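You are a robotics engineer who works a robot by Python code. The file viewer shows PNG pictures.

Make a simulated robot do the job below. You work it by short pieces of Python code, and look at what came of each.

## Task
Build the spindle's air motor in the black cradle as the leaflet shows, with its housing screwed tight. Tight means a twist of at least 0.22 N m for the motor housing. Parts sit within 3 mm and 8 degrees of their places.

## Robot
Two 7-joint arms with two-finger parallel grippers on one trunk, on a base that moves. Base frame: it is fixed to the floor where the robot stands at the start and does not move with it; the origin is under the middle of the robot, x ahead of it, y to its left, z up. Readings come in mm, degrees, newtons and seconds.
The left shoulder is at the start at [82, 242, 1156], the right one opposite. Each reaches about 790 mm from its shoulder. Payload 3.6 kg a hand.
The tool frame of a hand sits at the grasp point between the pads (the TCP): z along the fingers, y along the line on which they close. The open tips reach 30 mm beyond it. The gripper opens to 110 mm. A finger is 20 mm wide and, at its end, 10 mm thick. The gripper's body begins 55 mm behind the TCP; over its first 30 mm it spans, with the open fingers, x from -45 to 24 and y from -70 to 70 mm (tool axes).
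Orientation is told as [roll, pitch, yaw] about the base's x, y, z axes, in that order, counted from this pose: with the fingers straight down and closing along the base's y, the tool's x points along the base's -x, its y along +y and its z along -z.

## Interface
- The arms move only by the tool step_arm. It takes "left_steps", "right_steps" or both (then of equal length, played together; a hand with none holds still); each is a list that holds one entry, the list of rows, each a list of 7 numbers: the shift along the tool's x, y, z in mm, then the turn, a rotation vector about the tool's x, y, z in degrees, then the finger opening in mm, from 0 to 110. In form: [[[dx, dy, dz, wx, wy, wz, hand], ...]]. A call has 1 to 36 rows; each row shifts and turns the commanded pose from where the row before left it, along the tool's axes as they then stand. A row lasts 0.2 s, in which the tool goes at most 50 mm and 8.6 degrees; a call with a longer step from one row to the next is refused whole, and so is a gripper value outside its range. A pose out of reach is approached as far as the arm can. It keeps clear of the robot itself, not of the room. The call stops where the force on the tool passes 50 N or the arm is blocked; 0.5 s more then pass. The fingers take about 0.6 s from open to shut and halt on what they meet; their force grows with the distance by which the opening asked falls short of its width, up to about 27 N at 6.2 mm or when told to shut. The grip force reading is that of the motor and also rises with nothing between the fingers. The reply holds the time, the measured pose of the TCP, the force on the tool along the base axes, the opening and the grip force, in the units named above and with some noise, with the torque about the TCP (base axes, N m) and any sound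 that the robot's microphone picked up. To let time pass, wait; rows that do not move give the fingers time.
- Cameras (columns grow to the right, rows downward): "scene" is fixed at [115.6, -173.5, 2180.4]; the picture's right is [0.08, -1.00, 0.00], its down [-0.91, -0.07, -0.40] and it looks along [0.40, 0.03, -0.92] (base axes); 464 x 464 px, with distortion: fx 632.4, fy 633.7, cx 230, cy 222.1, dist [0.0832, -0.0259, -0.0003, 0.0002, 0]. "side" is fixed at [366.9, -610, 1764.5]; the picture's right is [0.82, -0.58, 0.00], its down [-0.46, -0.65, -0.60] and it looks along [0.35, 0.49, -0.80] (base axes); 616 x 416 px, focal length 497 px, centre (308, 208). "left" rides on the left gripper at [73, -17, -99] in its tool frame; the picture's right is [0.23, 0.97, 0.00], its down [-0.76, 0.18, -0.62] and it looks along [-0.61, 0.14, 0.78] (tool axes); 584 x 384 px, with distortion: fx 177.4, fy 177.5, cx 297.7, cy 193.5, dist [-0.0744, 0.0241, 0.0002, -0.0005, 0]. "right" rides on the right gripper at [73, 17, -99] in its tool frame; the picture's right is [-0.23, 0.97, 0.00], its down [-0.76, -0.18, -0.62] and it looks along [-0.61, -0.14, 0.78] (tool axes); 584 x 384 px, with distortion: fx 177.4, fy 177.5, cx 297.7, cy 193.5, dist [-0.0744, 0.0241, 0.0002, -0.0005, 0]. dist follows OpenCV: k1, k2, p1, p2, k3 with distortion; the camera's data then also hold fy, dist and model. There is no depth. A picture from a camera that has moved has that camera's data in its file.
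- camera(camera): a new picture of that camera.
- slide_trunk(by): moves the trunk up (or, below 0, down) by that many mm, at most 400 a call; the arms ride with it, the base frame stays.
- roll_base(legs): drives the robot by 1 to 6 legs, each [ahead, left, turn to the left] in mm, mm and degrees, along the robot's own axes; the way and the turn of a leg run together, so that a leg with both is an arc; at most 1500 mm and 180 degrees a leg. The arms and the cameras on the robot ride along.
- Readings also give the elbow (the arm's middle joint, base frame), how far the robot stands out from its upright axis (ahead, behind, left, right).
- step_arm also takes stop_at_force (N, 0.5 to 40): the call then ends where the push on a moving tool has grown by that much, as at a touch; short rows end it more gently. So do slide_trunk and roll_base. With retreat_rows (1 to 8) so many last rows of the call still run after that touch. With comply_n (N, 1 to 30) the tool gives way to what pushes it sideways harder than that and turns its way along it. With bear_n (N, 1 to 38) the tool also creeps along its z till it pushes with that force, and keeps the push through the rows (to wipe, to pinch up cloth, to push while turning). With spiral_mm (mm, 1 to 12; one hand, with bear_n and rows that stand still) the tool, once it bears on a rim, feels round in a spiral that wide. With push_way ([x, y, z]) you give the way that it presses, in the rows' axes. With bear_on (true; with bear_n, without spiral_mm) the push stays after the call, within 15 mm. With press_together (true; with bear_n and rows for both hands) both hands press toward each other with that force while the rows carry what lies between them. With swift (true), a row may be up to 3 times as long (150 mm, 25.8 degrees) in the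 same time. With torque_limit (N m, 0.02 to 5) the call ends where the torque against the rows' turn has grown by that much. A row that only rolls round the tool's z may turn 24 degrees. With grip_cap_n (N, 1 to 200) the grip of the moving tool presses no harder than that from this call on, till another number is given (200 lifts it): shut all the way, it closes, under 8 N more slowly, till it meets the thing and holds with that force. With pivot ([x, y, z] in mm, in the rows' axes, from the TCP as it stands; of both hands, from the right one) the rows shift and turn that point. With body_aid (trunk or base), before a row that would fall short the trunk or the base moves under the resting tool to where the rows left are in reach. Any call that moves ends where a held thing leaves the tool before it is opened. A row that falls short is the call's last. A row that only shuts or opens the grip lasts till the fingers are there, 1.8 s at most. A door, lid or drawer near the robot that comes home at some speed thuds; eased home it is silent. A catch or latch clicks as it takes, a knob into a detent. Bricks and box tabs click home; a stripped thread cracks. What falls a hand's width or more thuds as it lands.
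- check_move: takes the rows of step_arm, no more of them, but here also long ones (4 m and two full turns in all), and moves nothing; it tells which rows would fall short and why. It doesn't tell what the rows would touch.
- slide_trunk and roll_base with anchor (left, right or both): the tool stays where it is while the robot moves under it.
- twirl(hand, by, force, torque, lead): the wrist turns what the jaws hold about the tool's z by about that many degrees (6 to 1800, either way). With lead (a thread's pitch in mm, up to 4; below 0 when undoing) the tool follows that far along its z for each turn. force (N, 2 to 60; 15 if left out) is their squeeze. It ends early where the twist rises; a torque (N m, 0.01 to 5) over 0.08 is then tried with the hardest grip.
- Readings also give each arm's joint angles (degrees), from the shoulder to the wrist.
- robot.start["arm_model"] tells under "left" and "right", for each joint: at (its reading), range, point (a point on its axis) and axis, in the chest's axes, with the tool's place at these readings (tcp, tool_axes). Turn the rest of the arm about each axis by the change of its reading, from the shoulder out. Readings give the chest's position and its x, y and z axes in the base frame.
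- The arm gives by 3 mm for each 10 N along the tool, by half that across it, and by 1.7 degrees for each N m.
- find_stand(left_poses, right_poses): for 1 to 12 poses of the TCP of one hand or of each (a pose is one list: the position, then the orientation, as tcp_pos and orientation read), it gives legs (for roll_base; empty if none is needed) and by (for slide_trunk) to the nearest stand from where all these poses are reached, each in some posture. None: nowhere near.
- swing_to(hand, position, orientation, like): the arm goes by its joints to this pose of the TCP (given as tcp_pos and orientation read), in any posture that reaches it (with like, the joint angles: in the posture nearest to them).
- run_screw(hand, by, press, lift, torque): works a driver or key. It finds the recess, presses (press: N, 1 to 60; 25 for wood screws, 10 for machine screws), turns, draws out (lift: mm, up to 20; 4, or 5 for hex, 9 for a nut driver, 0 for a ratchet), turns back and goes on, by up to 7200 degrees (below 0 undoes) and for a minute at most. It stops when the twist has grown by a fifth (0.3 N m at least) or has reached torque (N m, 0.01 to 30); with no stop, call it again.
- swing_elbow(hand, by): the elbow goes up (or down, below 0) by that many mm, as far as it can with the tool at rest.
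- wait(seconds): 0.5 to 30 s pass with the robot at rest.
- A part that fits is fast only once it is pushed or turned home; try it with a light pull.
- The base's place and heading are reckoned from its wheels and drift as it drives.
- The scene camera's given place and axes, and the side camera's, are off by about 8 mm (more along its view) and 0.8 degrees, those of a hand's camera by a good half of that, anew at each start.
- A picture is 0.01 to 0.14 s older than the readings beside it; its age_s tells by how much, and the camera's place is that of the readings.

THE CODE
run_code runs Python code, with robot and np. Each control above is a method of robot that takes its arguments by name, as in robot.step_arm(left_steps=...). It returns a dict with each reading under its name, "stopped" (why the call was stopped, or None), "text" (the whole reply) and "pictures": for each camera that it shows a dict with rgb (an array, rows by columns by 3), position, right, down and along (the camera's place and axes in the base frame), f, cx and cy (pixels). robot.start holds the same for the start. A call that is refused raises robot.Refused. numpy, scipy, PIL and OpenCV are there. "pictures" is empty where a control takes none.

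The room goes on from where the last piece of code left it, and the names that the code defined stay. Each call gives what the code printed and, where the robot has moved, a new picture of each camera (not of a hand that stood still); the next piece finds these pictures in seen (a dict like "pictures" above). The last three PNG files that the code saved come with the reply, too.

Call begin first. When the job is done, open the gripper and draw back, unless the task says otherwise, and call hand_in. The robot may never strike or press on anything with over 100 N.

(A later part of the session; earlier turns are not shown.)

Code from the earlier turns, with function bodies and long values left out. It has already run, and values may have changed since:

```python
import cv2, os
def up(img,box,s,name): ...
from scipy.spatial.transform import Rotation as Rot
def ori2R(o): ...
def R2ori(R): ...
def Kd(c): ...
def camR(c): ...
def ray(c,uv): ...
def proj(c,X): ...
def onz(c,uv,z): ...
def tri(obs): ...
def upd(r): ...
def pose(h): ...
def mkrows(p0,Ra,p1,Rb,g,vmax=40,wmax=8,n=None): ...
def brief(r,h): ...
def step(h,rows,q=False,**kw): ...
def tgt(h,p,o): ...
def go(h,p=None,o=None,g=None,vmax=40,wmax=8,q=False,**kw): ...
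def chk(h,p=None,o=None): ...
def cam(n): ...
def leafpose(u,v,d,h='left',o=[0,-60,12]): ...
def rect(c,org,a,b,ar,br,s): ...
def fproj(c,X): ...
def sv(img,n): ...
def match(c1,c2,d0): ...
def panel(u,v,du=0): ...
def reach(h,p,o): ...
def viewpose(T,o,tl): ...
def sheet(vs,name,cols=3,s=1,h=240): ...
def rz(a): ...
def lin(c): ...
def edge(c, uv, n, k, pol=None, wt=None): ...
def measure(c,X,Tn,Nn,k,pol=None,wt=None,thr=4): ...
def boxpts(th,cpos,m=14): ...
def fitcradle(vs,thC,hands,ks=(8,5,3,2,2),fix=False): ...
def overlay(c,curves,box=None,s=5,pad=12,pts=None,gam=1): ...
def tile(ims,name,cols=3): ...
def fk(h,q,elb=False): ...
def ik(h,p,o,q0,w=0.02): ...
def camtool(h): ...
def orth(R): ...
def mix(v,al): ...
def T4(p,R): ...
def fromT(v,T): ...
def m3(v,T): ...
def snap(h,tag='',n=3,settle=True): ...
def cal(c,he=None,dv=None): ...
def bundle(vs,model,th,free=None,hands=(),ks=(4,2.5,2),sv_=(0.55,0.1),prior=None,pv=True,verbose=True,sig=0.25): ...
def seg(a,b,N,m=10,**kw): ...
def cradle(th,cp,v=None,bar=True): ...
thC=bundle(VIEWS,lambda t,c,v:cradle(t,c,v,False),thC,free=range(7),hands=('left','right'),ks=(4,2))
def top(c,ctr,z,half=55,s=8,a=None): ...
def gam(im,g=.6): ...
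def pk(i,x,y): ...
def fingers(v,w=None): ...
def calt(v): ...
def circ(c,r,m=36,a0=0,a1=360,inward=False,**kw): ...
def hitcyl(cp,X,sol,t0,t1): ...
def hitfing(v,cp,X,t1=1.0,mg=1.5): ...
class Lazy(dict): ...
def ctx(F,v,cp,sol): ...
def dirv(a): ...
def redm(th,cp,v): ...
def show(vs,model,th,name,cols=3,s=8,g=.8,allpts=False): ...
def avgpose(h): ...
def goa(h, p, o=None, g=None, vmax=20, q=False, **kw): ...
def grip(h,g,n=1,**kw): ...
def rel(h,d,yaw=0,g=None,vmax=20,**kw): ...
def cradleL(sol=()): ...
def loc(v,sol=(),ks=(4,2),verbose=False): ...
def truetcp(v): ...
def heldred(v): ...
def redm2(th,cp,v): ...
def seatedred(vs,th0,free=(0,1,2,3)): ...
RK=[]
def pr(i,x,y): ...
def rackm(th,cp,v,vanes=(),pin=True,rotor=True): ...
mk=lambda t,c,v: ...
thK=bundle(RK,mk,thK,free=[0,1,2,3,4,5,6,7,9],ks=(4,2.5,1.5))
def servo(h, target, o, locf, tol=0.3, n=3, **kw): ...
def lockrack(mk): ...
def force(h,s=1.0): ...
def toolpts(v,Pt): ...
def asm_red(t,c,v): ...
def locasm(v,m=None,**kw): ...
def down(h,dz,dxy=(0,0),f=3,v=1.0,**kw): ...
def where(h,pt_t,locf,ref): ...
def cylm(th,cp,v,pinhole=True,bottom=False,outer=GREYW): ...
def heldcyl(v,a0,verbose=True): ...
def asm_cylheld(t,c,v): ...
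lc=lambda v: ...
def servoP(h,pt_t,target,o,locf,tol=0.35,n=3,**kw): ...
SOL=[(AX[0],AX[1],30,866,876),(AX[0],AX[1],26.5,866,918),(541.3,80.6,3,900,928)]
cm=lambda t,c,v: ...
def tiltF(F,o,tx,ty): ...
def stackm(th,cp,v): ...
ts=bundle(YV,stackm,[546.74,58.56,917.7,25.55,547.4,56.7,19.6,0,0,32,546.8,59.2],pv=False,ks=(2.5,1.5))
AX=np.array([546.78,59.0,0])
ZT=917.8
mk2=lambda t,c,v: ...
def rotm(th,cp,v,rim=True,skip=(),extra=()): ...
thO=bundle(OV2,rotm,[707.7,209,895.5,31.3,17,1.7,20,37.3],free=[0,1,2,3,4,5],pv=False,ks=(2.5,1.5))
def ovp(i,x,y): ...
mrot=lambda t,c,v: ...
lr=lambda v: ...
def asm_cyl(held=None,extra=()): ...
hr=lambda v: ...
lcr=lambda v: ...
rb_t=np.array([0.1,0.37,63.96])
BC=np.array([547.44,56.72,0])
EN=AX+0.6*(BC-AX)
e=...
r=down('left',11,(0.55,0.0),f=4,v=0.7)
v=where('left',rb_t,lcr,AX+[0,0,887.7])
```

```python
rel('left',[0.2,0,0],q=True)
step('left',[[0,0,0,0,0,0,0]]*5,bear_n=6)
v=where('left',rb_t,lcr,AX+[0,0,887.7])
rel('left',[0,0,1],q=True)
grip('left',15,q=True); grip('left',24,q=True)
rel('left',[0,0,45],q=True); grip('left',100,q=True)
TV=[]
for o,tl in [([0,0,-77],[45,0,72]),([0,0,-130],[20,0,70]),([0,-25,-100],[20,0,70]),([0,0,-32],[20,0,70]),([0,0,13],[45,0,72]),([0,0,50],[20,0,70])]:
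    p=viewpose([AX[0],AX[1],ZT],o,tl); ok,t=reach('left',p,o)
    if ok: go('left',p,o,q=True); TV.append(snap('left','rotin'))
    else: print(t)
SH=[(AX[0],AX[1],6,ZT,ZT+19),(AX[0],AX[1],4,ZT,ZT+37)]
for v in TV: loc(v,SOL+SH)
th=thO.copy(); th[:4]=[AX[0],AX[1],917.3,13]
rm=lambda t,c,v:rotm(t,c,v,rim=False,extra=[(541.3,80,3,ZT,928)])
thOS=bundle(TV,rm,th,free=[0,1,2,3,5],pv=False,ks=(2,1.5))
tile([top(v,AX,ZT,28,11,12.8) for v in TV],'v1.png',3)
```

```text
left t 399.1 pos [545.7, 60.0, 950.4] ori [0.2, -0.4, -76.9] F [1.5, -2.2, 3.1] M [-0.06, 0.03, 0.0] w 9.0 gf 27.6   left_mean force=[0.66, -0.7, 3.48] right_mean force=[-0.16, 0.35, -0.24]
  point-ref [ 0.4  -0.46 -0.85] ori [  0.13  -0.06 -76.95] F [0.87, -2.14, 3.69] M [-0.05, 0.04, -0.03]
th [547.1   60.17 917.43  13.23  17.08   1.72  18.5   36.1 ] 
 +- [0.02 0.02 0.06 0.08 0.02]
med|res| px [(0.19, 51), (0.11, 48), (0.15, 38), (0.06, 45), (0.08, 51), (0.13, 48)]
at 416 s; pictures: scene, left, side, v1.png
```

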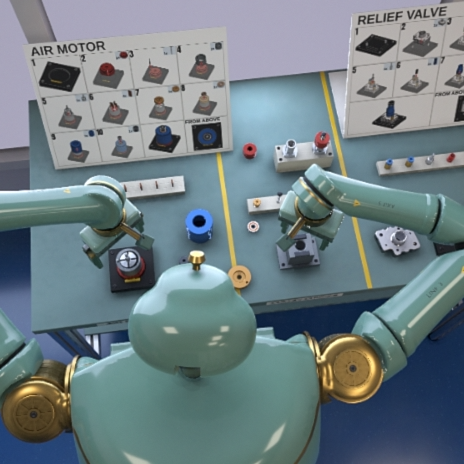

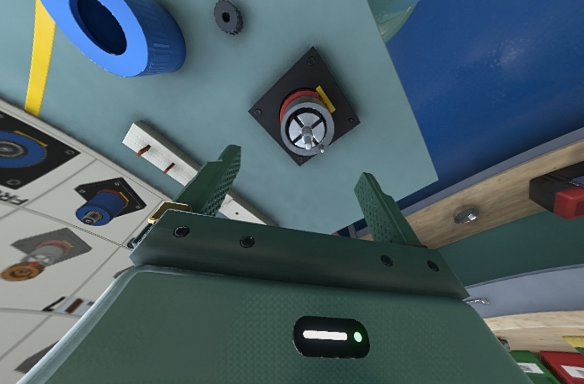

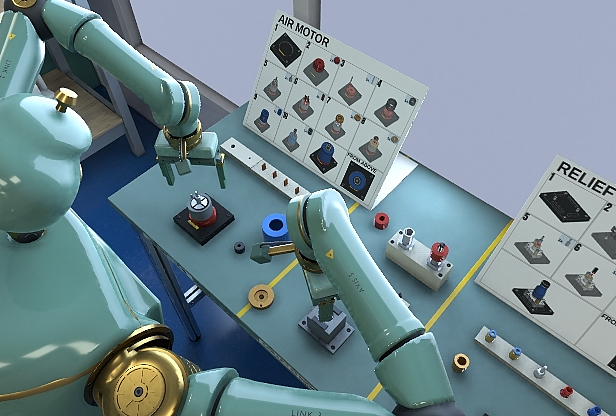

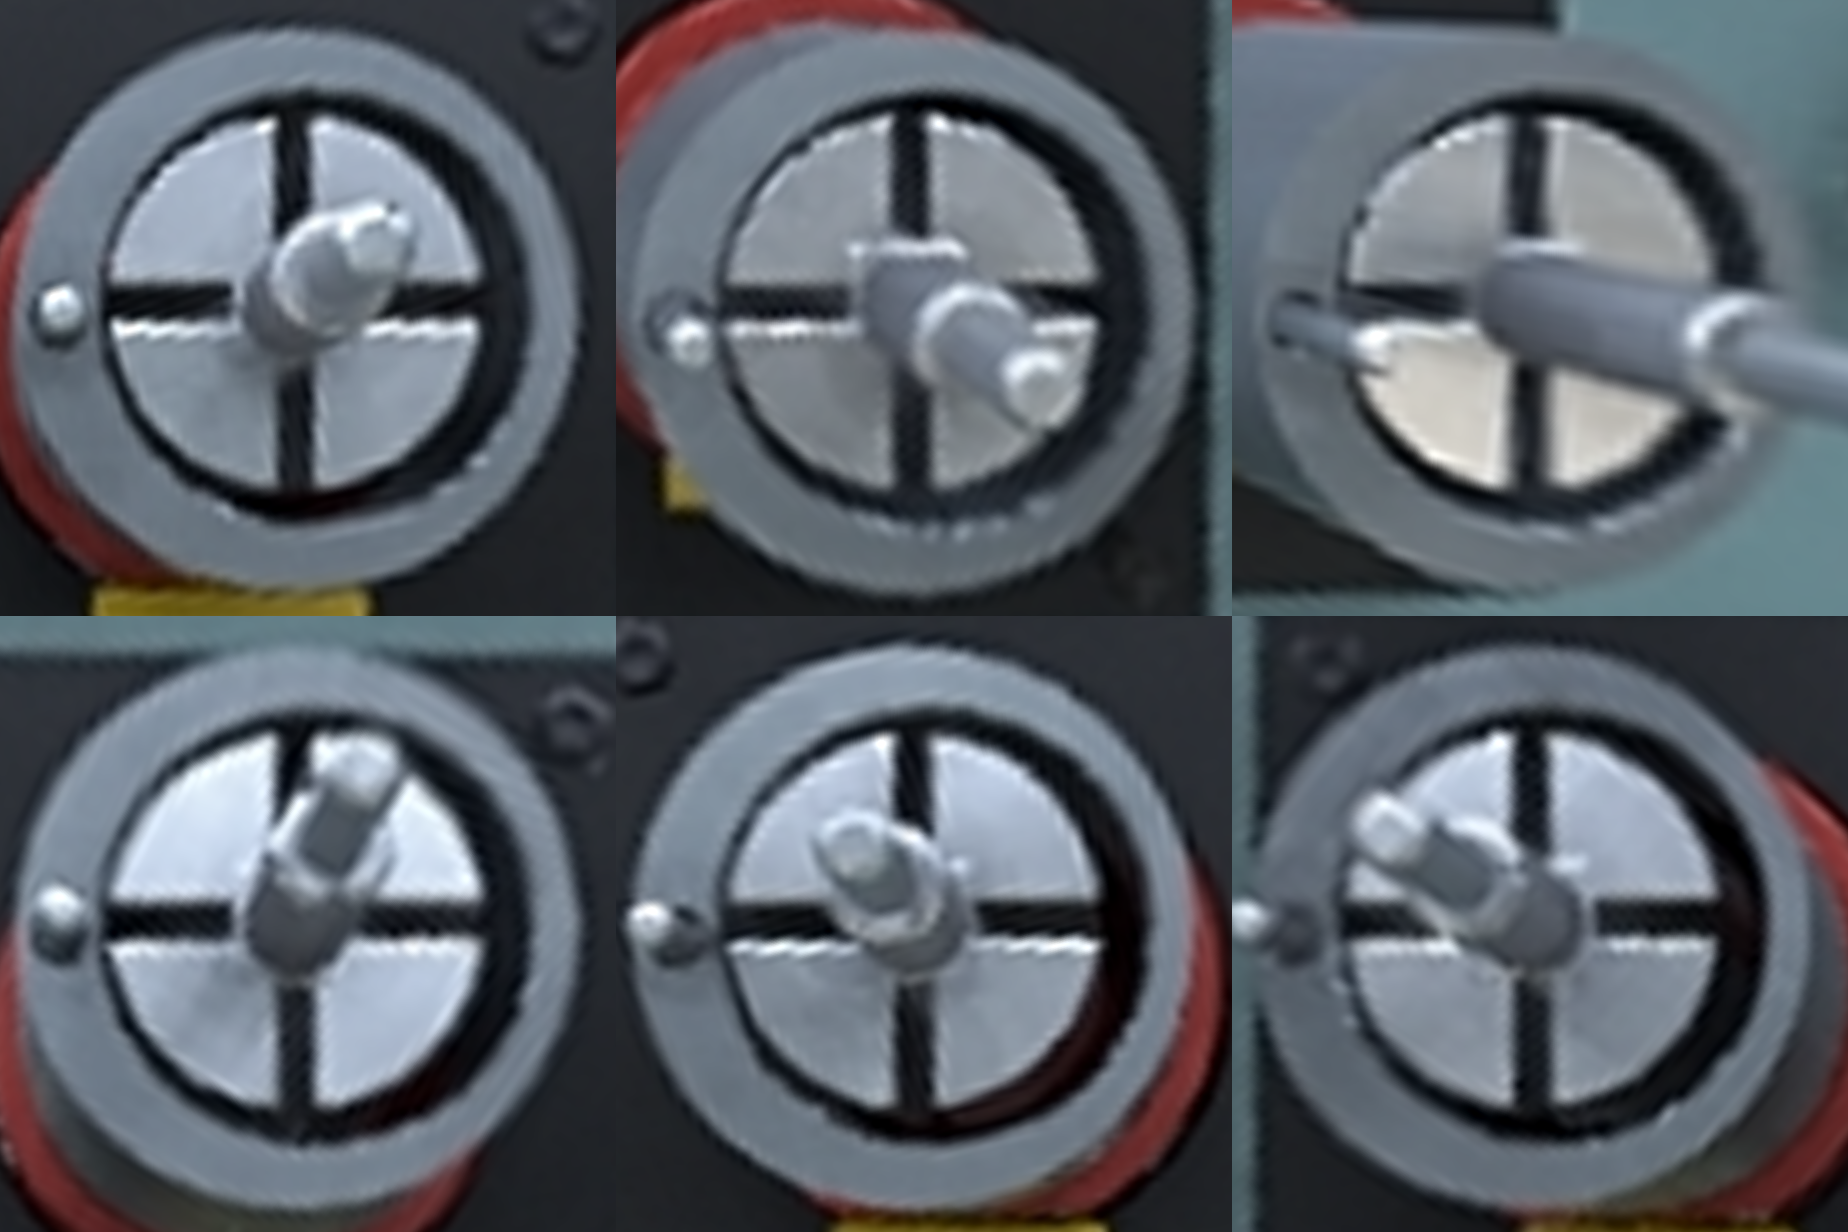

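```python
def stack2(t,c,v):
    F=stackm(t,c,v)[:5]
    for f in F: f['ctx']=(v,c,f['ctx'][2]+SH)
    return F
ts[7:9]=0
ts=bundle(TV,stack2,ts,free=[0,1,2,4,5,10,11],pv=False,ks=(2.5,1.5))
go('left',[620,60,1000],[0,0,13],q=True)
VV=[]
def vpos(i,z=872): return np.r_[thK[:2],z]+dirv(thK[2]+90)*(-50.6-36.3*i)
for i,o,tl in [(0.5,[0,0,13],[10,0,55]),(0.5,[0,-25,13],[5,0,60]),(2.5,[0,-25,13],[5,0,60]),(2.5,[0,0,13],[10,0,55]),(3,[0,0,-77],[10,0,65]),(1,[0,0,-77],[0,0,65])]:
    p=viewpose(vpos(i),o,tl); ok,t=reach('left',p,o)
    if ok:
        r=go('left',p,o,q=True,g=70,vmax=20,stop_at_force=5)
        if r['stopped']: print(r['stopped']); break
        VV.append(snap('left','vane'))
    else: print(t)
def mk3(vanes):
    def m(t,c,v): return [f for i,f in enumerate(rackm(t,c,v,vanes,pin=False,rotor=False)) if i not in (4,5)]
    return m
for v in VV: lockrack(mk3(range(4)))(v); print(v['dv'])
tile([cv2.resize(v['rgb'][60:200,190:400],None,fx=4.5,fy=4.5,interpolation=cv2.INTER_CUBIC) for v in VV],'v1.png',2)
```

```text
th [546.28  59.97 917.91  25.5  546.97  58.43  19.65   0.     0.    31.32 546.99  59.77] 
 +- [0.02 0.03 0.06 0.03 0.04 0.05 0.04]
med|res| px [(0.17, 106), (0.15, 117), (0.12, 95), (0.17, 102), (0.17, 103), (0.2, 99)]
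[ 0.58  0.51  0.35 -0.04 -0.02 -0.  ]
[-0.56 -0.34 -0.78 -0.09  0.01  0.02]
[ 0.09  0.07 -0.87 -0.06  0.08 -0.03]
[ 0.44  0.58 -0.67 -0.12  0.    0.04]
[ 0.15  0.03 -0.35 -0.02 -0.01  0.03]
[-0.55 -0.92 -0.46 -0.05  0.02  0.01]
at 439 s; pictures: scene, left, side, v1.png
```

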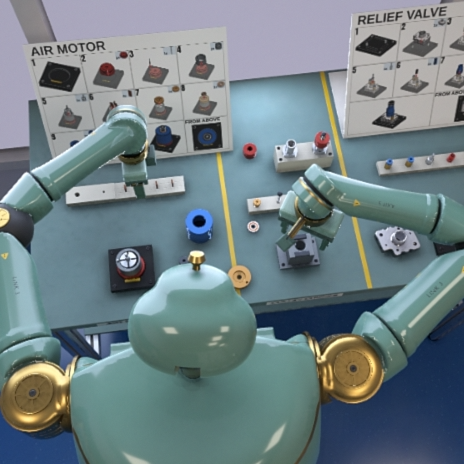

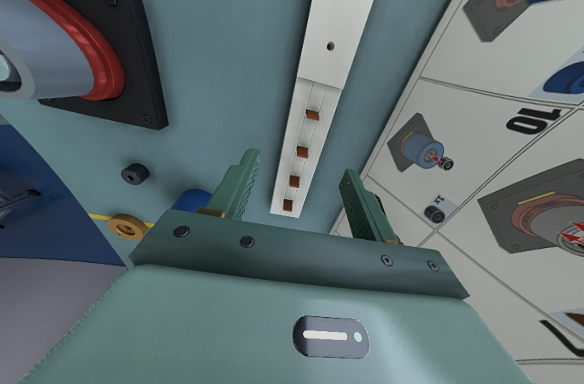

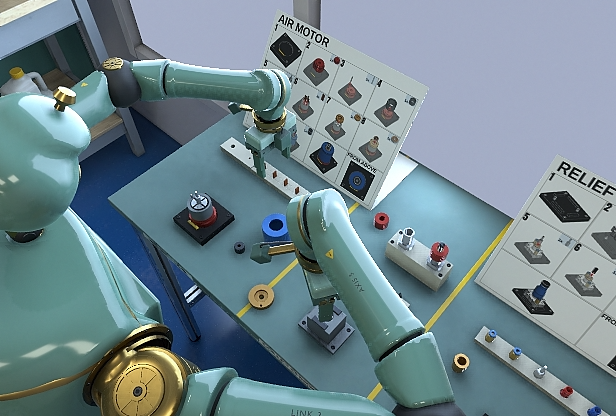

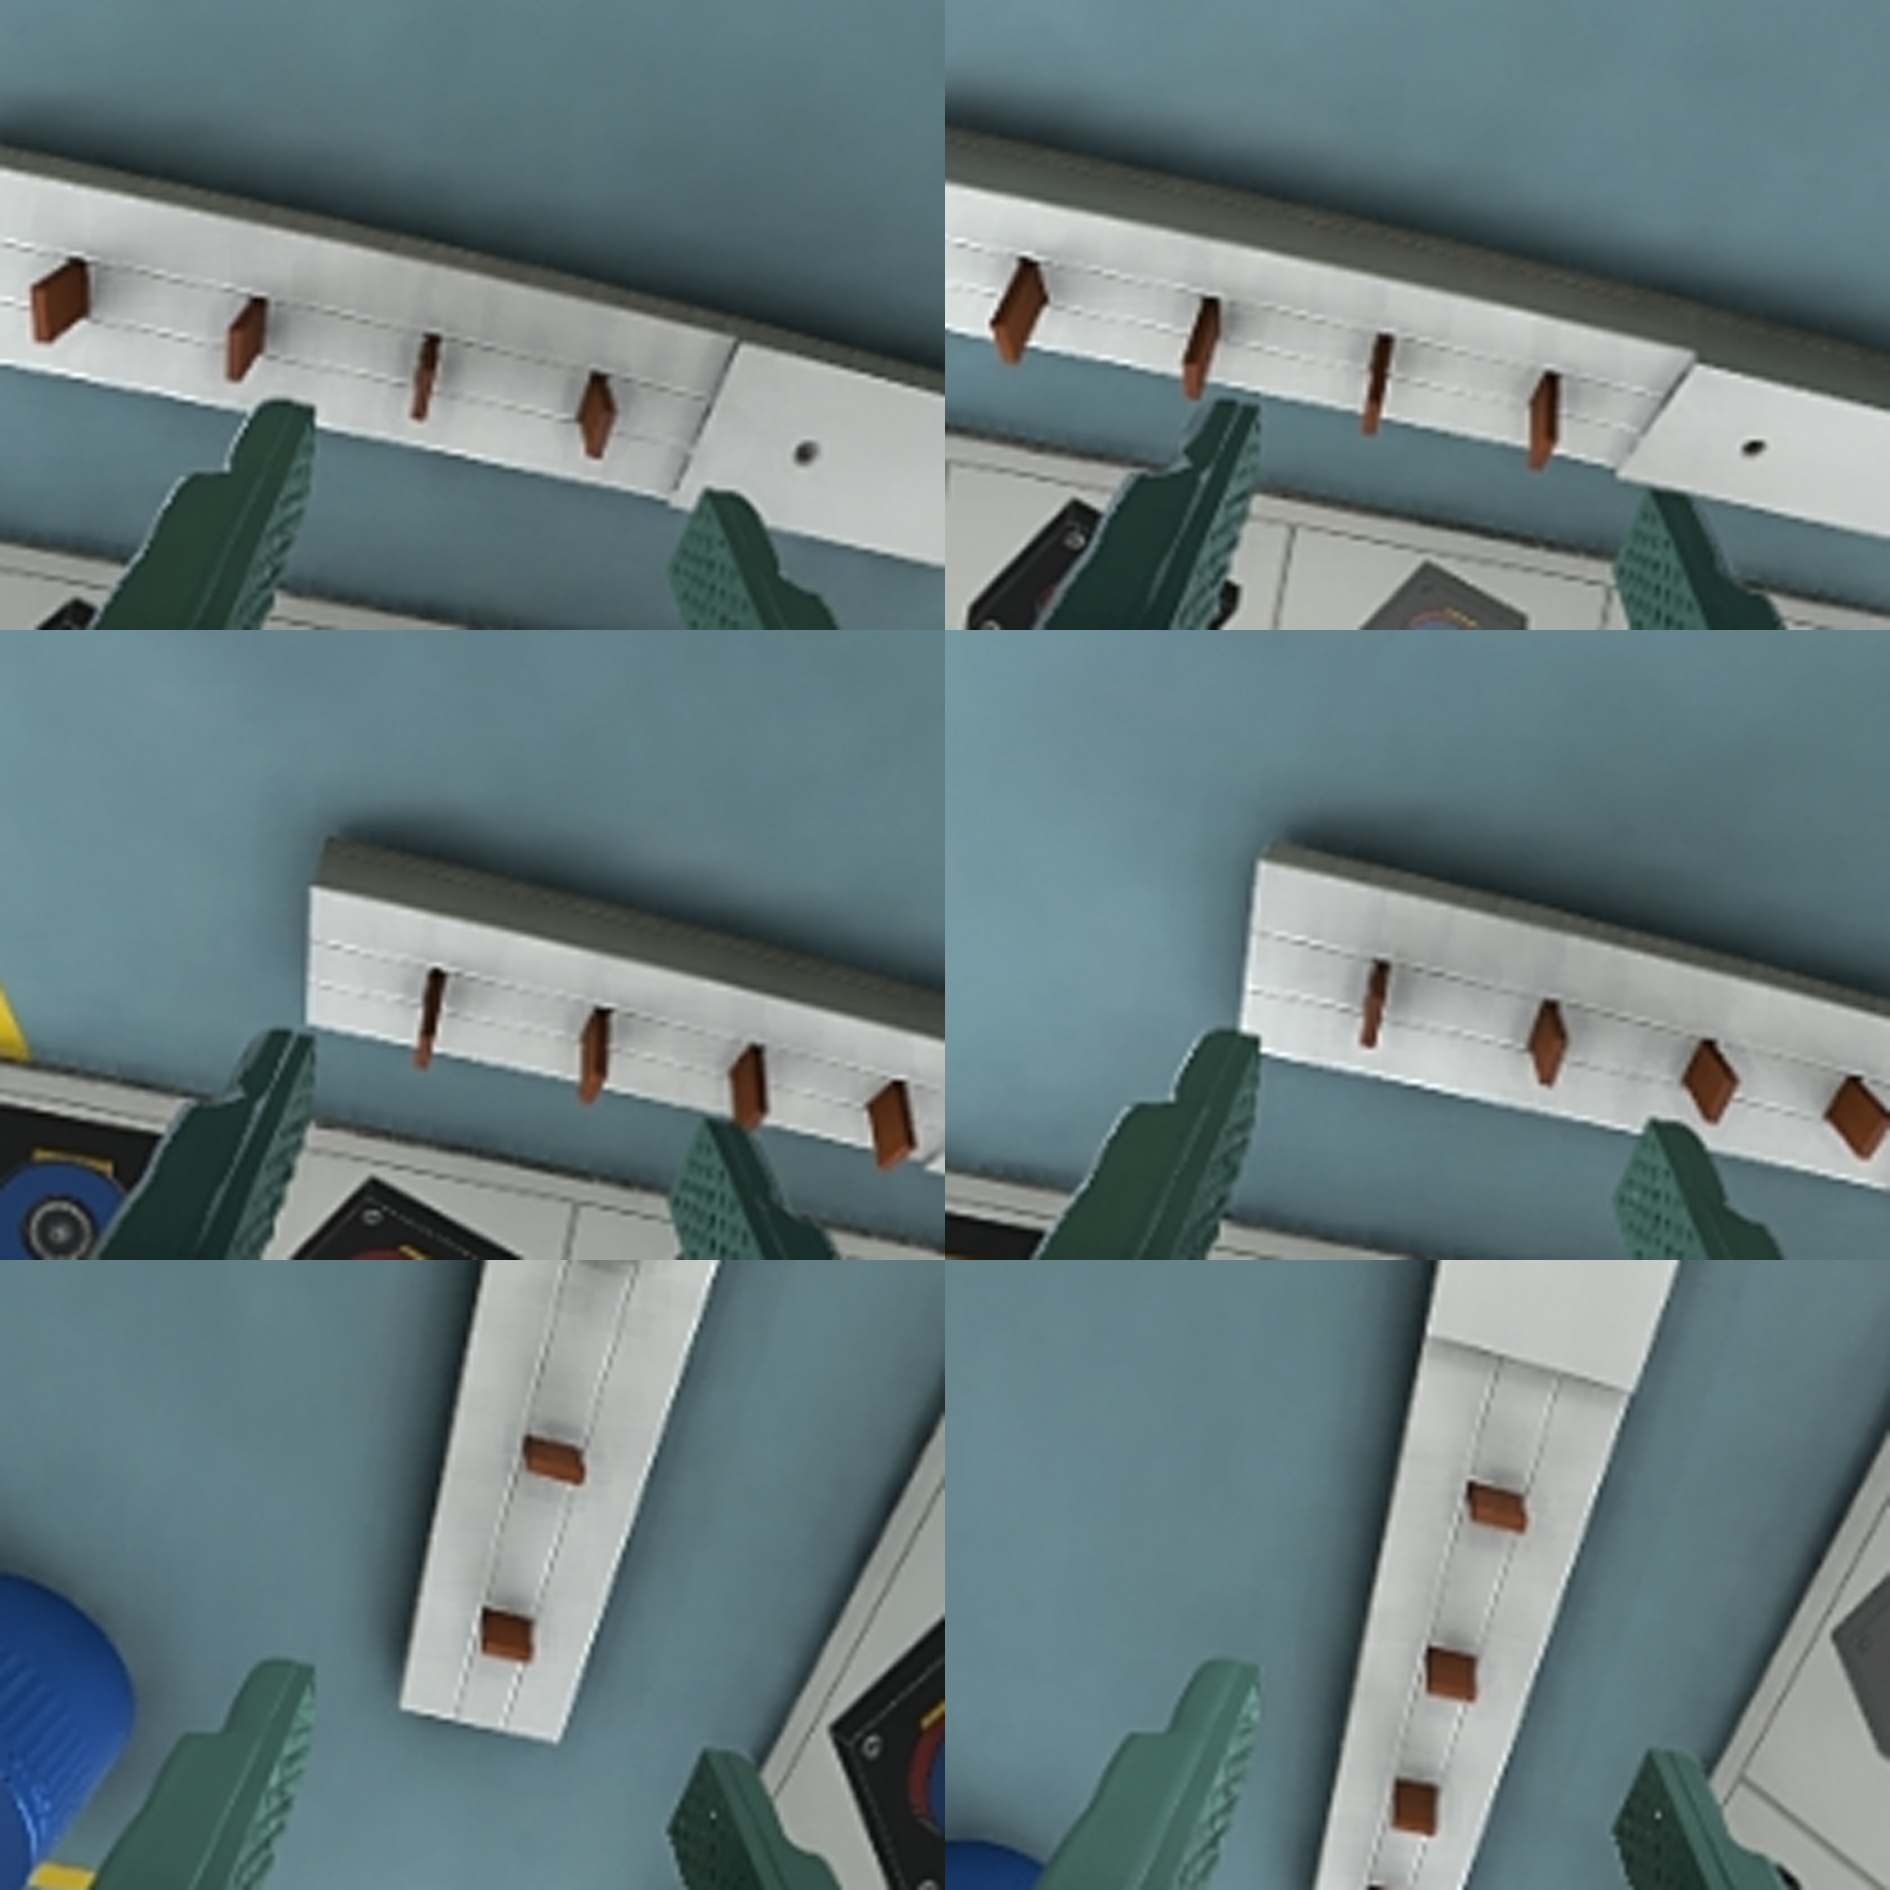

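```python
def boxsil(c,R,hs,cp,v,m=5,skipbottom=False,sol=(),fing=True,**kw):
    F=[]; cl=R.T@(cp-c); X=[];T=[];N=[];M=[]
    for ax in range(3):
        b,d=(ax+1)%3,(ax+2)%3
        for sb in (1,-1):
            for sd in (1,-1):
                fb=cl[b]*sb>hs[b]; fd=cl[d]*sd>hs[d]
                bottom=(b==2 and sb<0) or (d==2 and sd<0)
                p=c+R[:,b]*sb*hs[b]+R[:,d]*sd*hs[d]; mm=m if hs[ax]>2.5 else 1
                for s in (np.linspace(-1,1,mm)*max(hs[ax]-1.6,0) if mm>1 else [0]):
                    X.append(p+R[:,ax]*s);T.append(R[:,ax]);N.append((R[:,b]*sb+R[:,d]*sd)/2**.5);M.append((fb!=fd) and not(bottom and skipbottom))
    f=dict(X=np.array(X),T=np.array(T),N=np.array(N),mask=np.array(M),**kw)
    return ctx([f],v,cp,list(sol))
def vanem(th,cp,v,idx=range(4)):
    hw,ht,zt=th[:3]; F=[]
    for i in idx:
        du,dw,lu,lw=th[3+4*i:7+4*i]
        R=rz(thK[2])@Rot.from_rotvec(np.radians([-lw,lu,0])).as_matrix(); h=(zt-thK[7])/2
        c=vpos(i,thK[7])+dirv(thK[2])*du+dirv(thK[2]+90)*dw+R[:,2]*h
        F+=boxsil(c,R,[hw,ht,h],cp,v,skipbottom=True,pol=1,thr=10,k=2)
    return F
thV=np.r_[5.3,1.5,880.5,np.zeros(16)]
allv=VV+RK[:5]
thV=bundle(allv,vanem,thV,pv=False,ks=(2,1.5))
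thV=bundle(VV,lambda t,c,v:vanem(t,c,v)+mk3(range(4))(thK,c,v),thV,ks=(1.5,))
print(thV[:3],thV[3:].reshape(4,4))
tile([overlay(cal(v),[f['X'][f['vis']] for f in vanem(thV,cal(v)['position'],v)],box=b,s=9) for v,b in ((VV[0],(230,115,335,170)),(VV[1],(230,115,335,170)),(VV[3],(270,120,375,175)),(VV[5],(275,105,330,190)))],'v1.png',2)
```

```text
th [  5.24   1.44 882.06  -0.28   0.33  -0.37   0.22  -0.36   0.7   -0.35   0.11  -0.3    0.84  -0.37   0.26  -0.48   0.96   0.02   0.55] 
 +- [0.02 0.02 0.06 0.1  0.1  0.47 0.4  0.09 0.07 0.45 0.32 0.09 0.09 0.43 0.37 0.1  0.09 0.45 0.38]
med|res| px [(0.61, 69), (0.35, 60), (0.15, 54), (0.18, 64), (0.56, 48), (0.25, 64), (0.11, 53), (0.14, 64), (0.27, 64), (0.44, 64), (0.25, 64)]
th [  5.23   1.42 881.58  -0.25   0.     0.07   0.24  -0.28   0.07   0.28   0.32  -0.1    0.17  -0.39   0.52  -0.18   0.28  -0.41   0.32] 
 +- [0.03 0.02 0.11 0.14 0.15 0.61 0.46 0.15 0.14 0.65 0.35 0.13 0.14 0.61 0.33 0.15 0.17 0.64 0.39]
med|res| px [(0.09, 161), (0.09, 143), (0.08, 140), (0.09, 159), (0.08, 88), (0.09, 139)]
[  5.23   1.42 881.58] [[-0.25  0.    0.07  0.24]
 [-0.28  0.07  0.28  0.32]
 [-0.1   0.17 -0.39  0.52]
 [-0.18  0.28 -0.41  0.32]]
at 439 s; pictures: v1.png
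```

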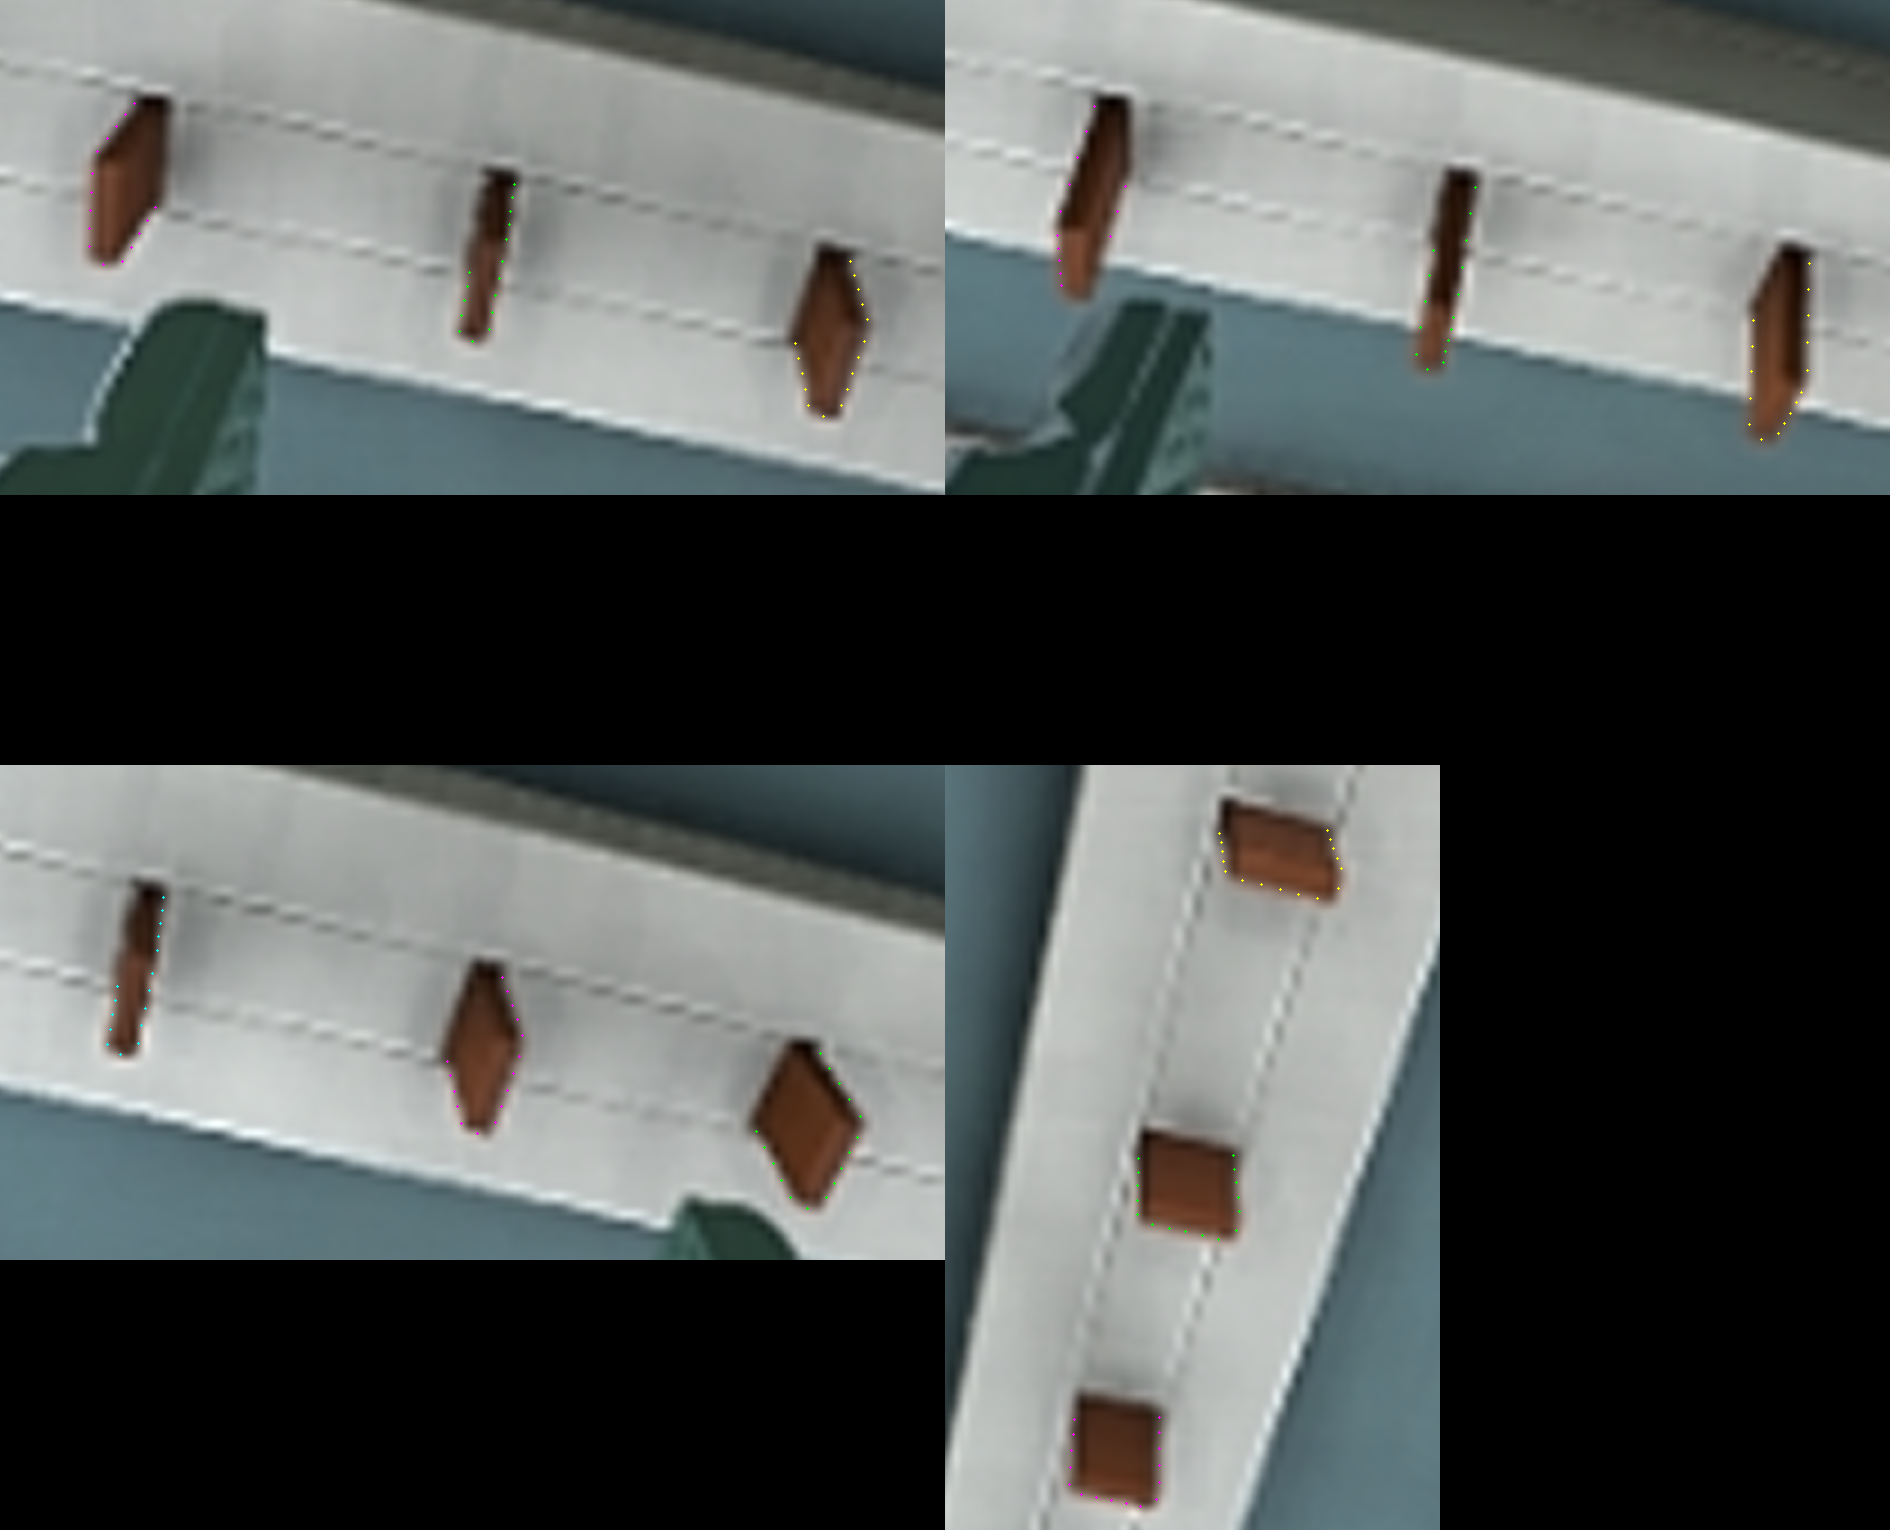

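```python
VX=6.5
def vtop(i):
    du,dw,lu,lw=thV[3+4*i:7+4*i]; return vpos(i,thV[2])+dirv(thK[2])*du+dirv(thK[2]+90)*(dw+0.05)
def pickvane(i,left,vx=VX,depth=11):
    m=lambda t,c,v:vanem(thV,c,v,left)+mk3(left)(thK,c,v)
    lf=lambda v:bundle([v],m,[0.],free=[],ks=(3,1.5),verbose=False)
    o=[0,0,thK[2]]; gp=np.array([vx,0.4,30-depth]); T=vtop(i)
    goa('left',T+[0,0,30]-ori2R(o)@gp,o,g=18,q=True)
    v,e=servoP('left',gp,T+[0,0,20],o,lf,n=2,stop_at_force=3)
    r=rel('left',[e[0]*.5,e[1]*.5,-20+e[2]*.5],stop_at_force=3,q=True); assert not r['stopped']
    v,e=servoP('left',gp,T,o,lf,n=3,stop_at_force=3)
    p,R=truetcp(v); vt=R.T@(T-p); print('vane top in tool',vt)
    grip('left',8,q=True); grip('left',0,3,grip_cap_n=20); F=force('left'); print('F',F)
    vg=snap('left','vg')
    r=rel('left',[0,0,15],vmax=2,stop_at_force=5); assert not r['stopped']
    rel('left',[0,0,75],vmax=20,q=True)
    return vt,v,vg
go('left',[735,100,960],[0,0,-30],q=True); go('left',[735,100,960],[0,0,13],q=True)
vt,v0,vg=pickvane(0,[0,1,2,3])
go('left',[650,90,990],[0,0,13],q=True)
vh=snap('left','vh')
def vanebox(v,vt,H=29.5):
    pts=[[vt[0]+sx*5.25,vt[1]+sy*1.5,vt[2]+z] for sx in (1,-1) for sy in (1,-1) for z in np.linspace(0,H,7)]
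    return v['tp']+np.array(pts)@v['tR'].T
tile([overlay(calt(x),[vanebox(x,vt)],box=(283,130,323,190),s=14,gam=.8) for x in (v0,vg,vh)],'v1.png',3)
```

```text
err [ 0.4   0.9  -9.76] [-0.15  0.14  0.02]
  err [0.78 0.81 0.38] [-0.08  0.05  0.02]
  err [ 1.39 -0.25  0.72] [-0.07  0.06  0.01]
  err [-0.15 -0.27  0.27] [-0.12  0.09  0.02]
vane top in tool [ 6.71  0.17 18.73]
left t 449.9 pos [738.7, 102.5, 901.3] ori [0.2, 0.1, 12.8] F [-0.3, -0.5, 1.8] M [-0.02, 0.01, 0.02] w 2.2 gf 17.5   left_mean force=[0.2, -0.19, 1.22] right_mean force=[-0.04, 0.13, 0.11]
F [-0.35 -0.04  1.54]
left t 453.4 pos [739.6, 102.2, 916.2] ori [0.1, 0.0, 12.8] F [0.2, 0.2, 0.2] M [0.01, -0.02, 0.02] w 2.2 gf 16.9
at 456 s; pictures: scene, left, side, v1.png
```

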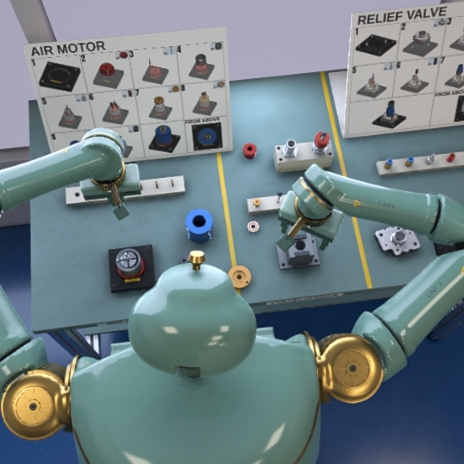

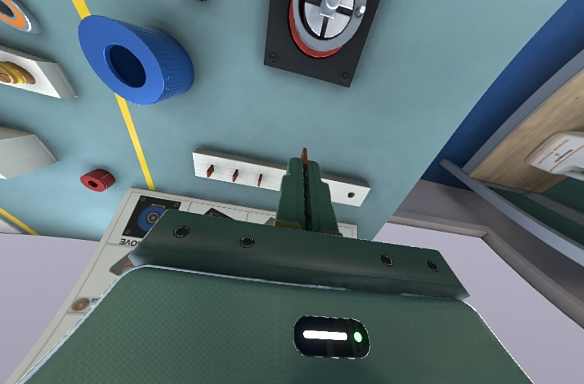

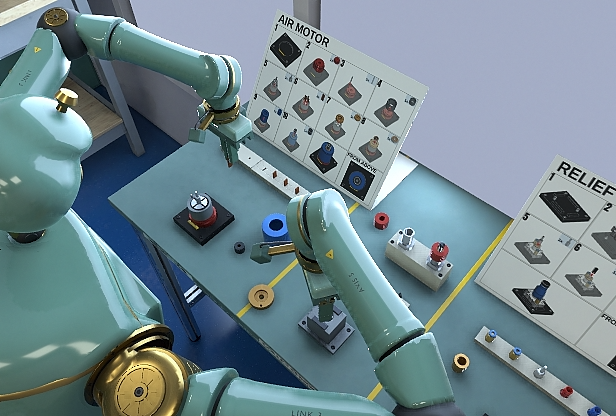

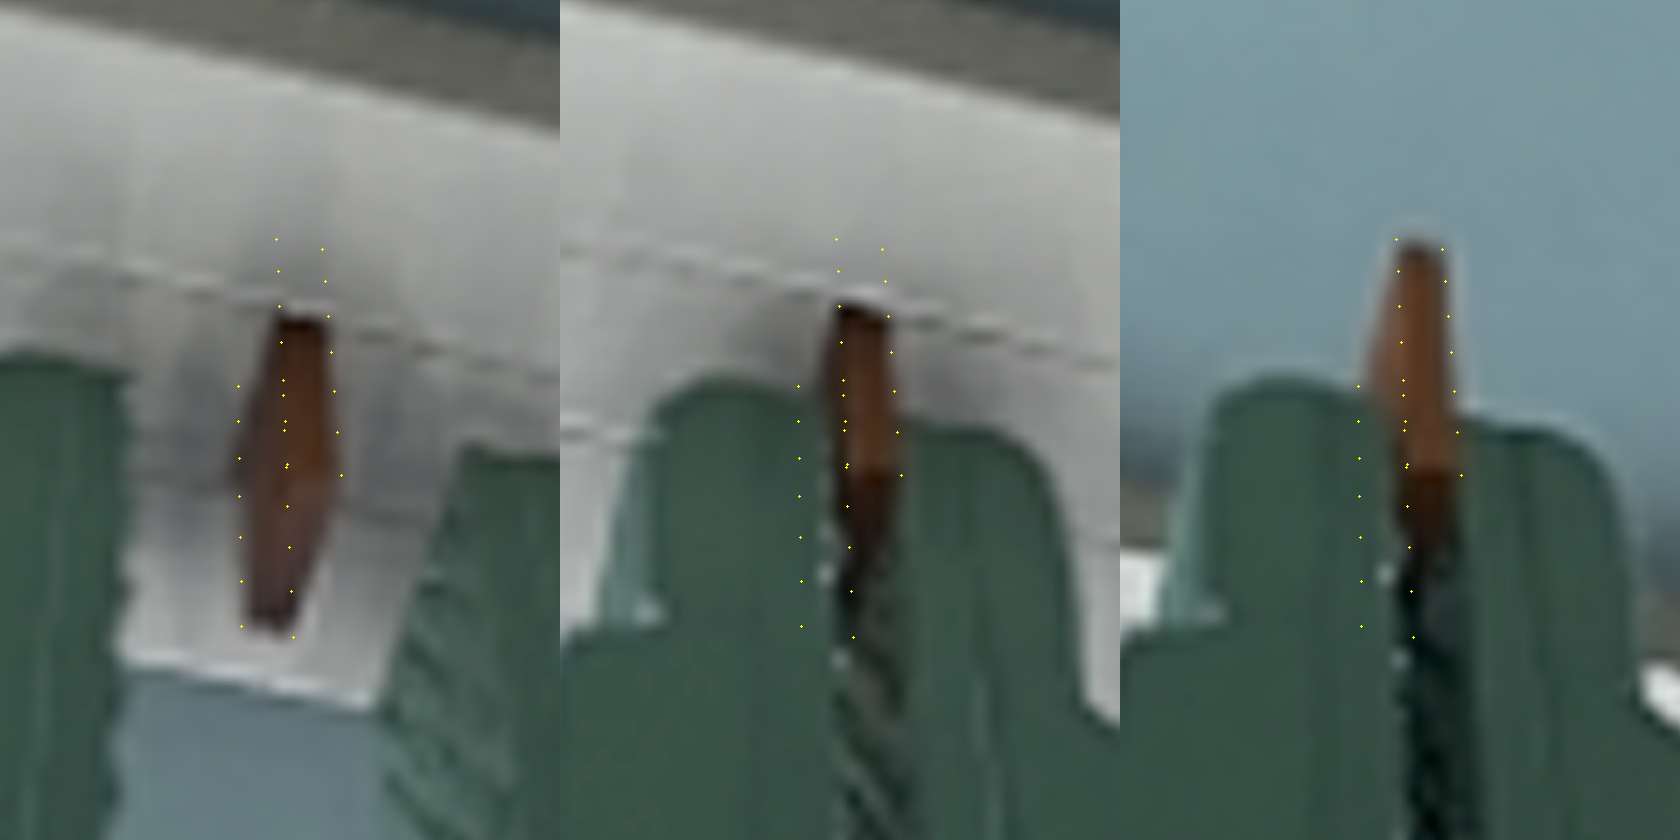

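```python
def heldvane(v):
    R=v['tR']; return [(*(v['tp']+R@np.array([x,0,0]))[:2],3.2,v['tp'][2]-50,v['tp'][2]-17) for x in (3,6.5,10)]
def asm_rot(done=(),held=heldvane):
    def m(t,c,v):
        ex=(held(v) if held else [])
        return asm_cyl(held,[(thOS[0],thOS[1],6,ZT,ZT+19),(thOS[0],thOS[1],4,ZT,ZT+37)])(t,c,v)+rotm(thOS,c,v,rim=False,skip=done,extra=ex+[(541.3,80.6,3,ZT,928)])
    return m
def slotpt(k,rc,dz): return thOS[:3]+dirv(thOS[3]+90*k)*rc+[0,0,dz]
def overslot(k,vb,done,yaw,rc=12.0):
    o=[0,0,yaw]; lf=lambda v:locasm(v,asm_rot(done))
    goa('left',slotpt(k,rc,45)-ori2R(o)@vb,o,q=True)
    v,e=servoP('left',vb,slotpt(k,rc+1,20),o,lf,n=2,stop_at_force=3)
    v,e=servoP('left',vb,slotpt(k,rc,2.5),o,lf,n=4,stop_at_force=2.5,tol=0.3)
    return v,e,lf
vb=np.array([vt[0],0.2,vt[2]+29.5])
v,e,lf=overslot(0,vb,(),thOS[3])
c=cal(v); sv(overlay(c,[f['X'][f['vis']] for f in asm_rot(())(0,c['position'],v) if f['vis'].any()],box=(260,100,350,195),s=11,gam=.8),'v1.png')
```

```text
err [  1.79  -0.76 -24.22] [ 0.44 -0.13 -0.07]
  err [ 0.01 -0.01  0.11] [ 0.21  0.29 -0.07]
  err [ -0.95  -0.33 -17.35] [-0.15  0.19 -0.04]
  err [0.1  0.11 1.11] [-0.18  0.15 -0.05]
  err [ 0.23  0.28 -0.2 ] [ 0.16 -0.15 -0.03]
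at 464 s; pictures: scene, left, side, v1.png
```

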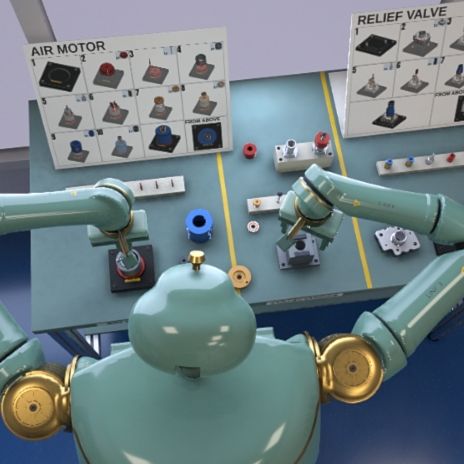

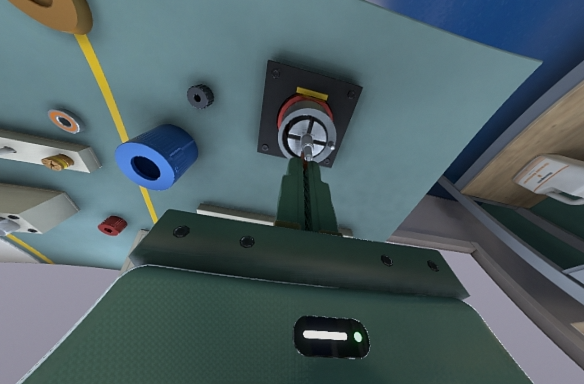

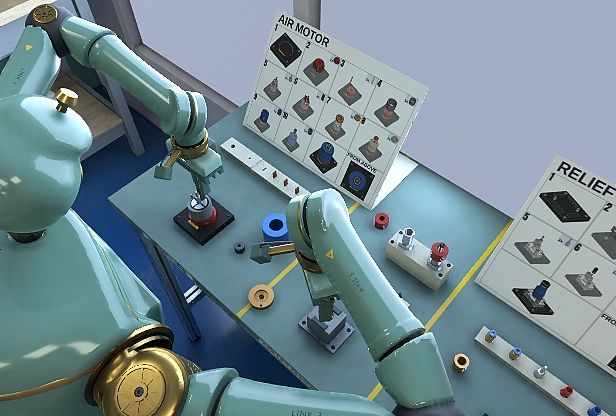

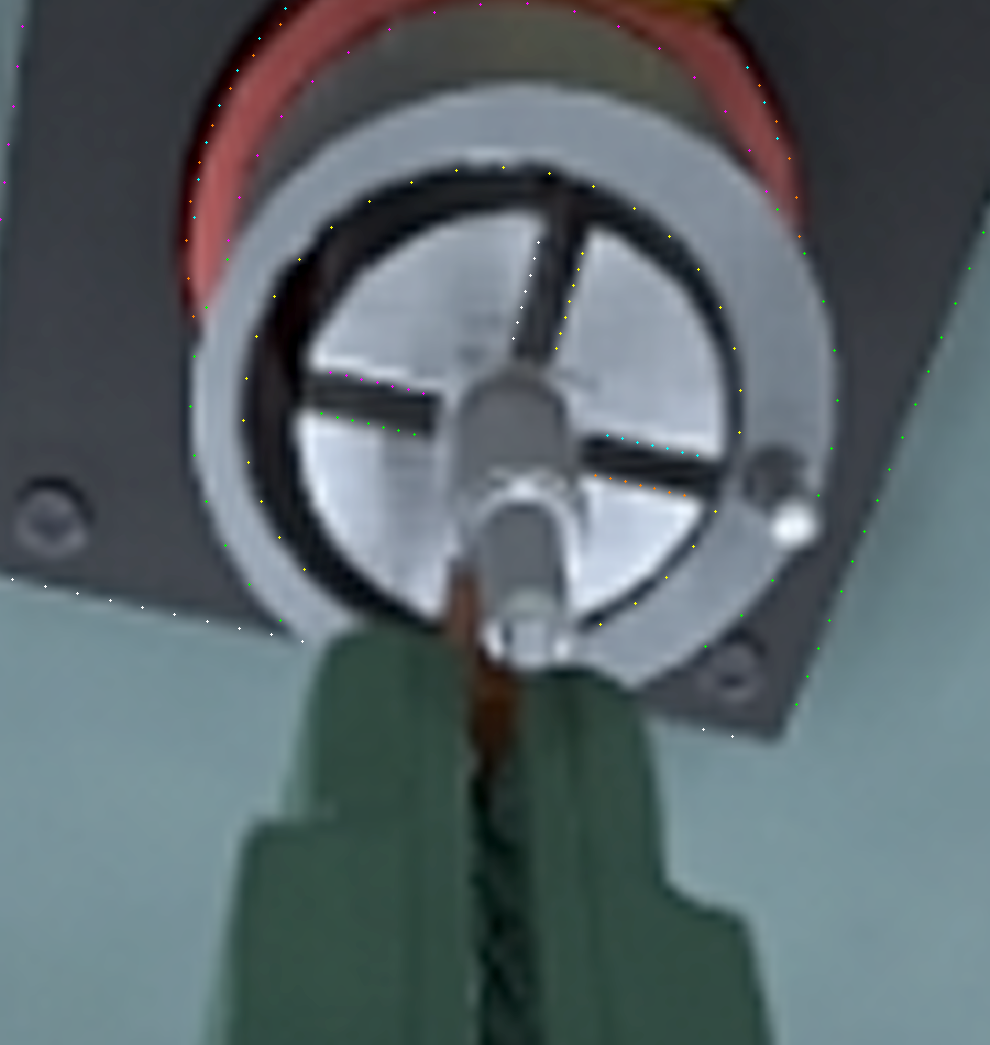

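```python
r=down('left',18,e[:2]*.6,f=2,v=0.7)
v=where('left',vb,lf,slotpt(0,12,0))
sv(overlay(cal(v),[],box=(260,110,350,205),s=9,gam=.8),'v1.png')
```

```text
left t 469.1 pos [566.4, 64.9, 950.9] ori [-0.1, 0.1, 13.2] F [0.3, 0.4, 0.5] M [-0.01, -0.01, -0.01] w 2.2 gf 16.7  
  point-ref [  0.52   0.22 -15.29] ori [-0.16  0.2  13.27] F [0.47, 0.0, 0.21] M [0.02, -0.01, -0.03]
at 470 s; pictures: scene, left, side, v1.png
```

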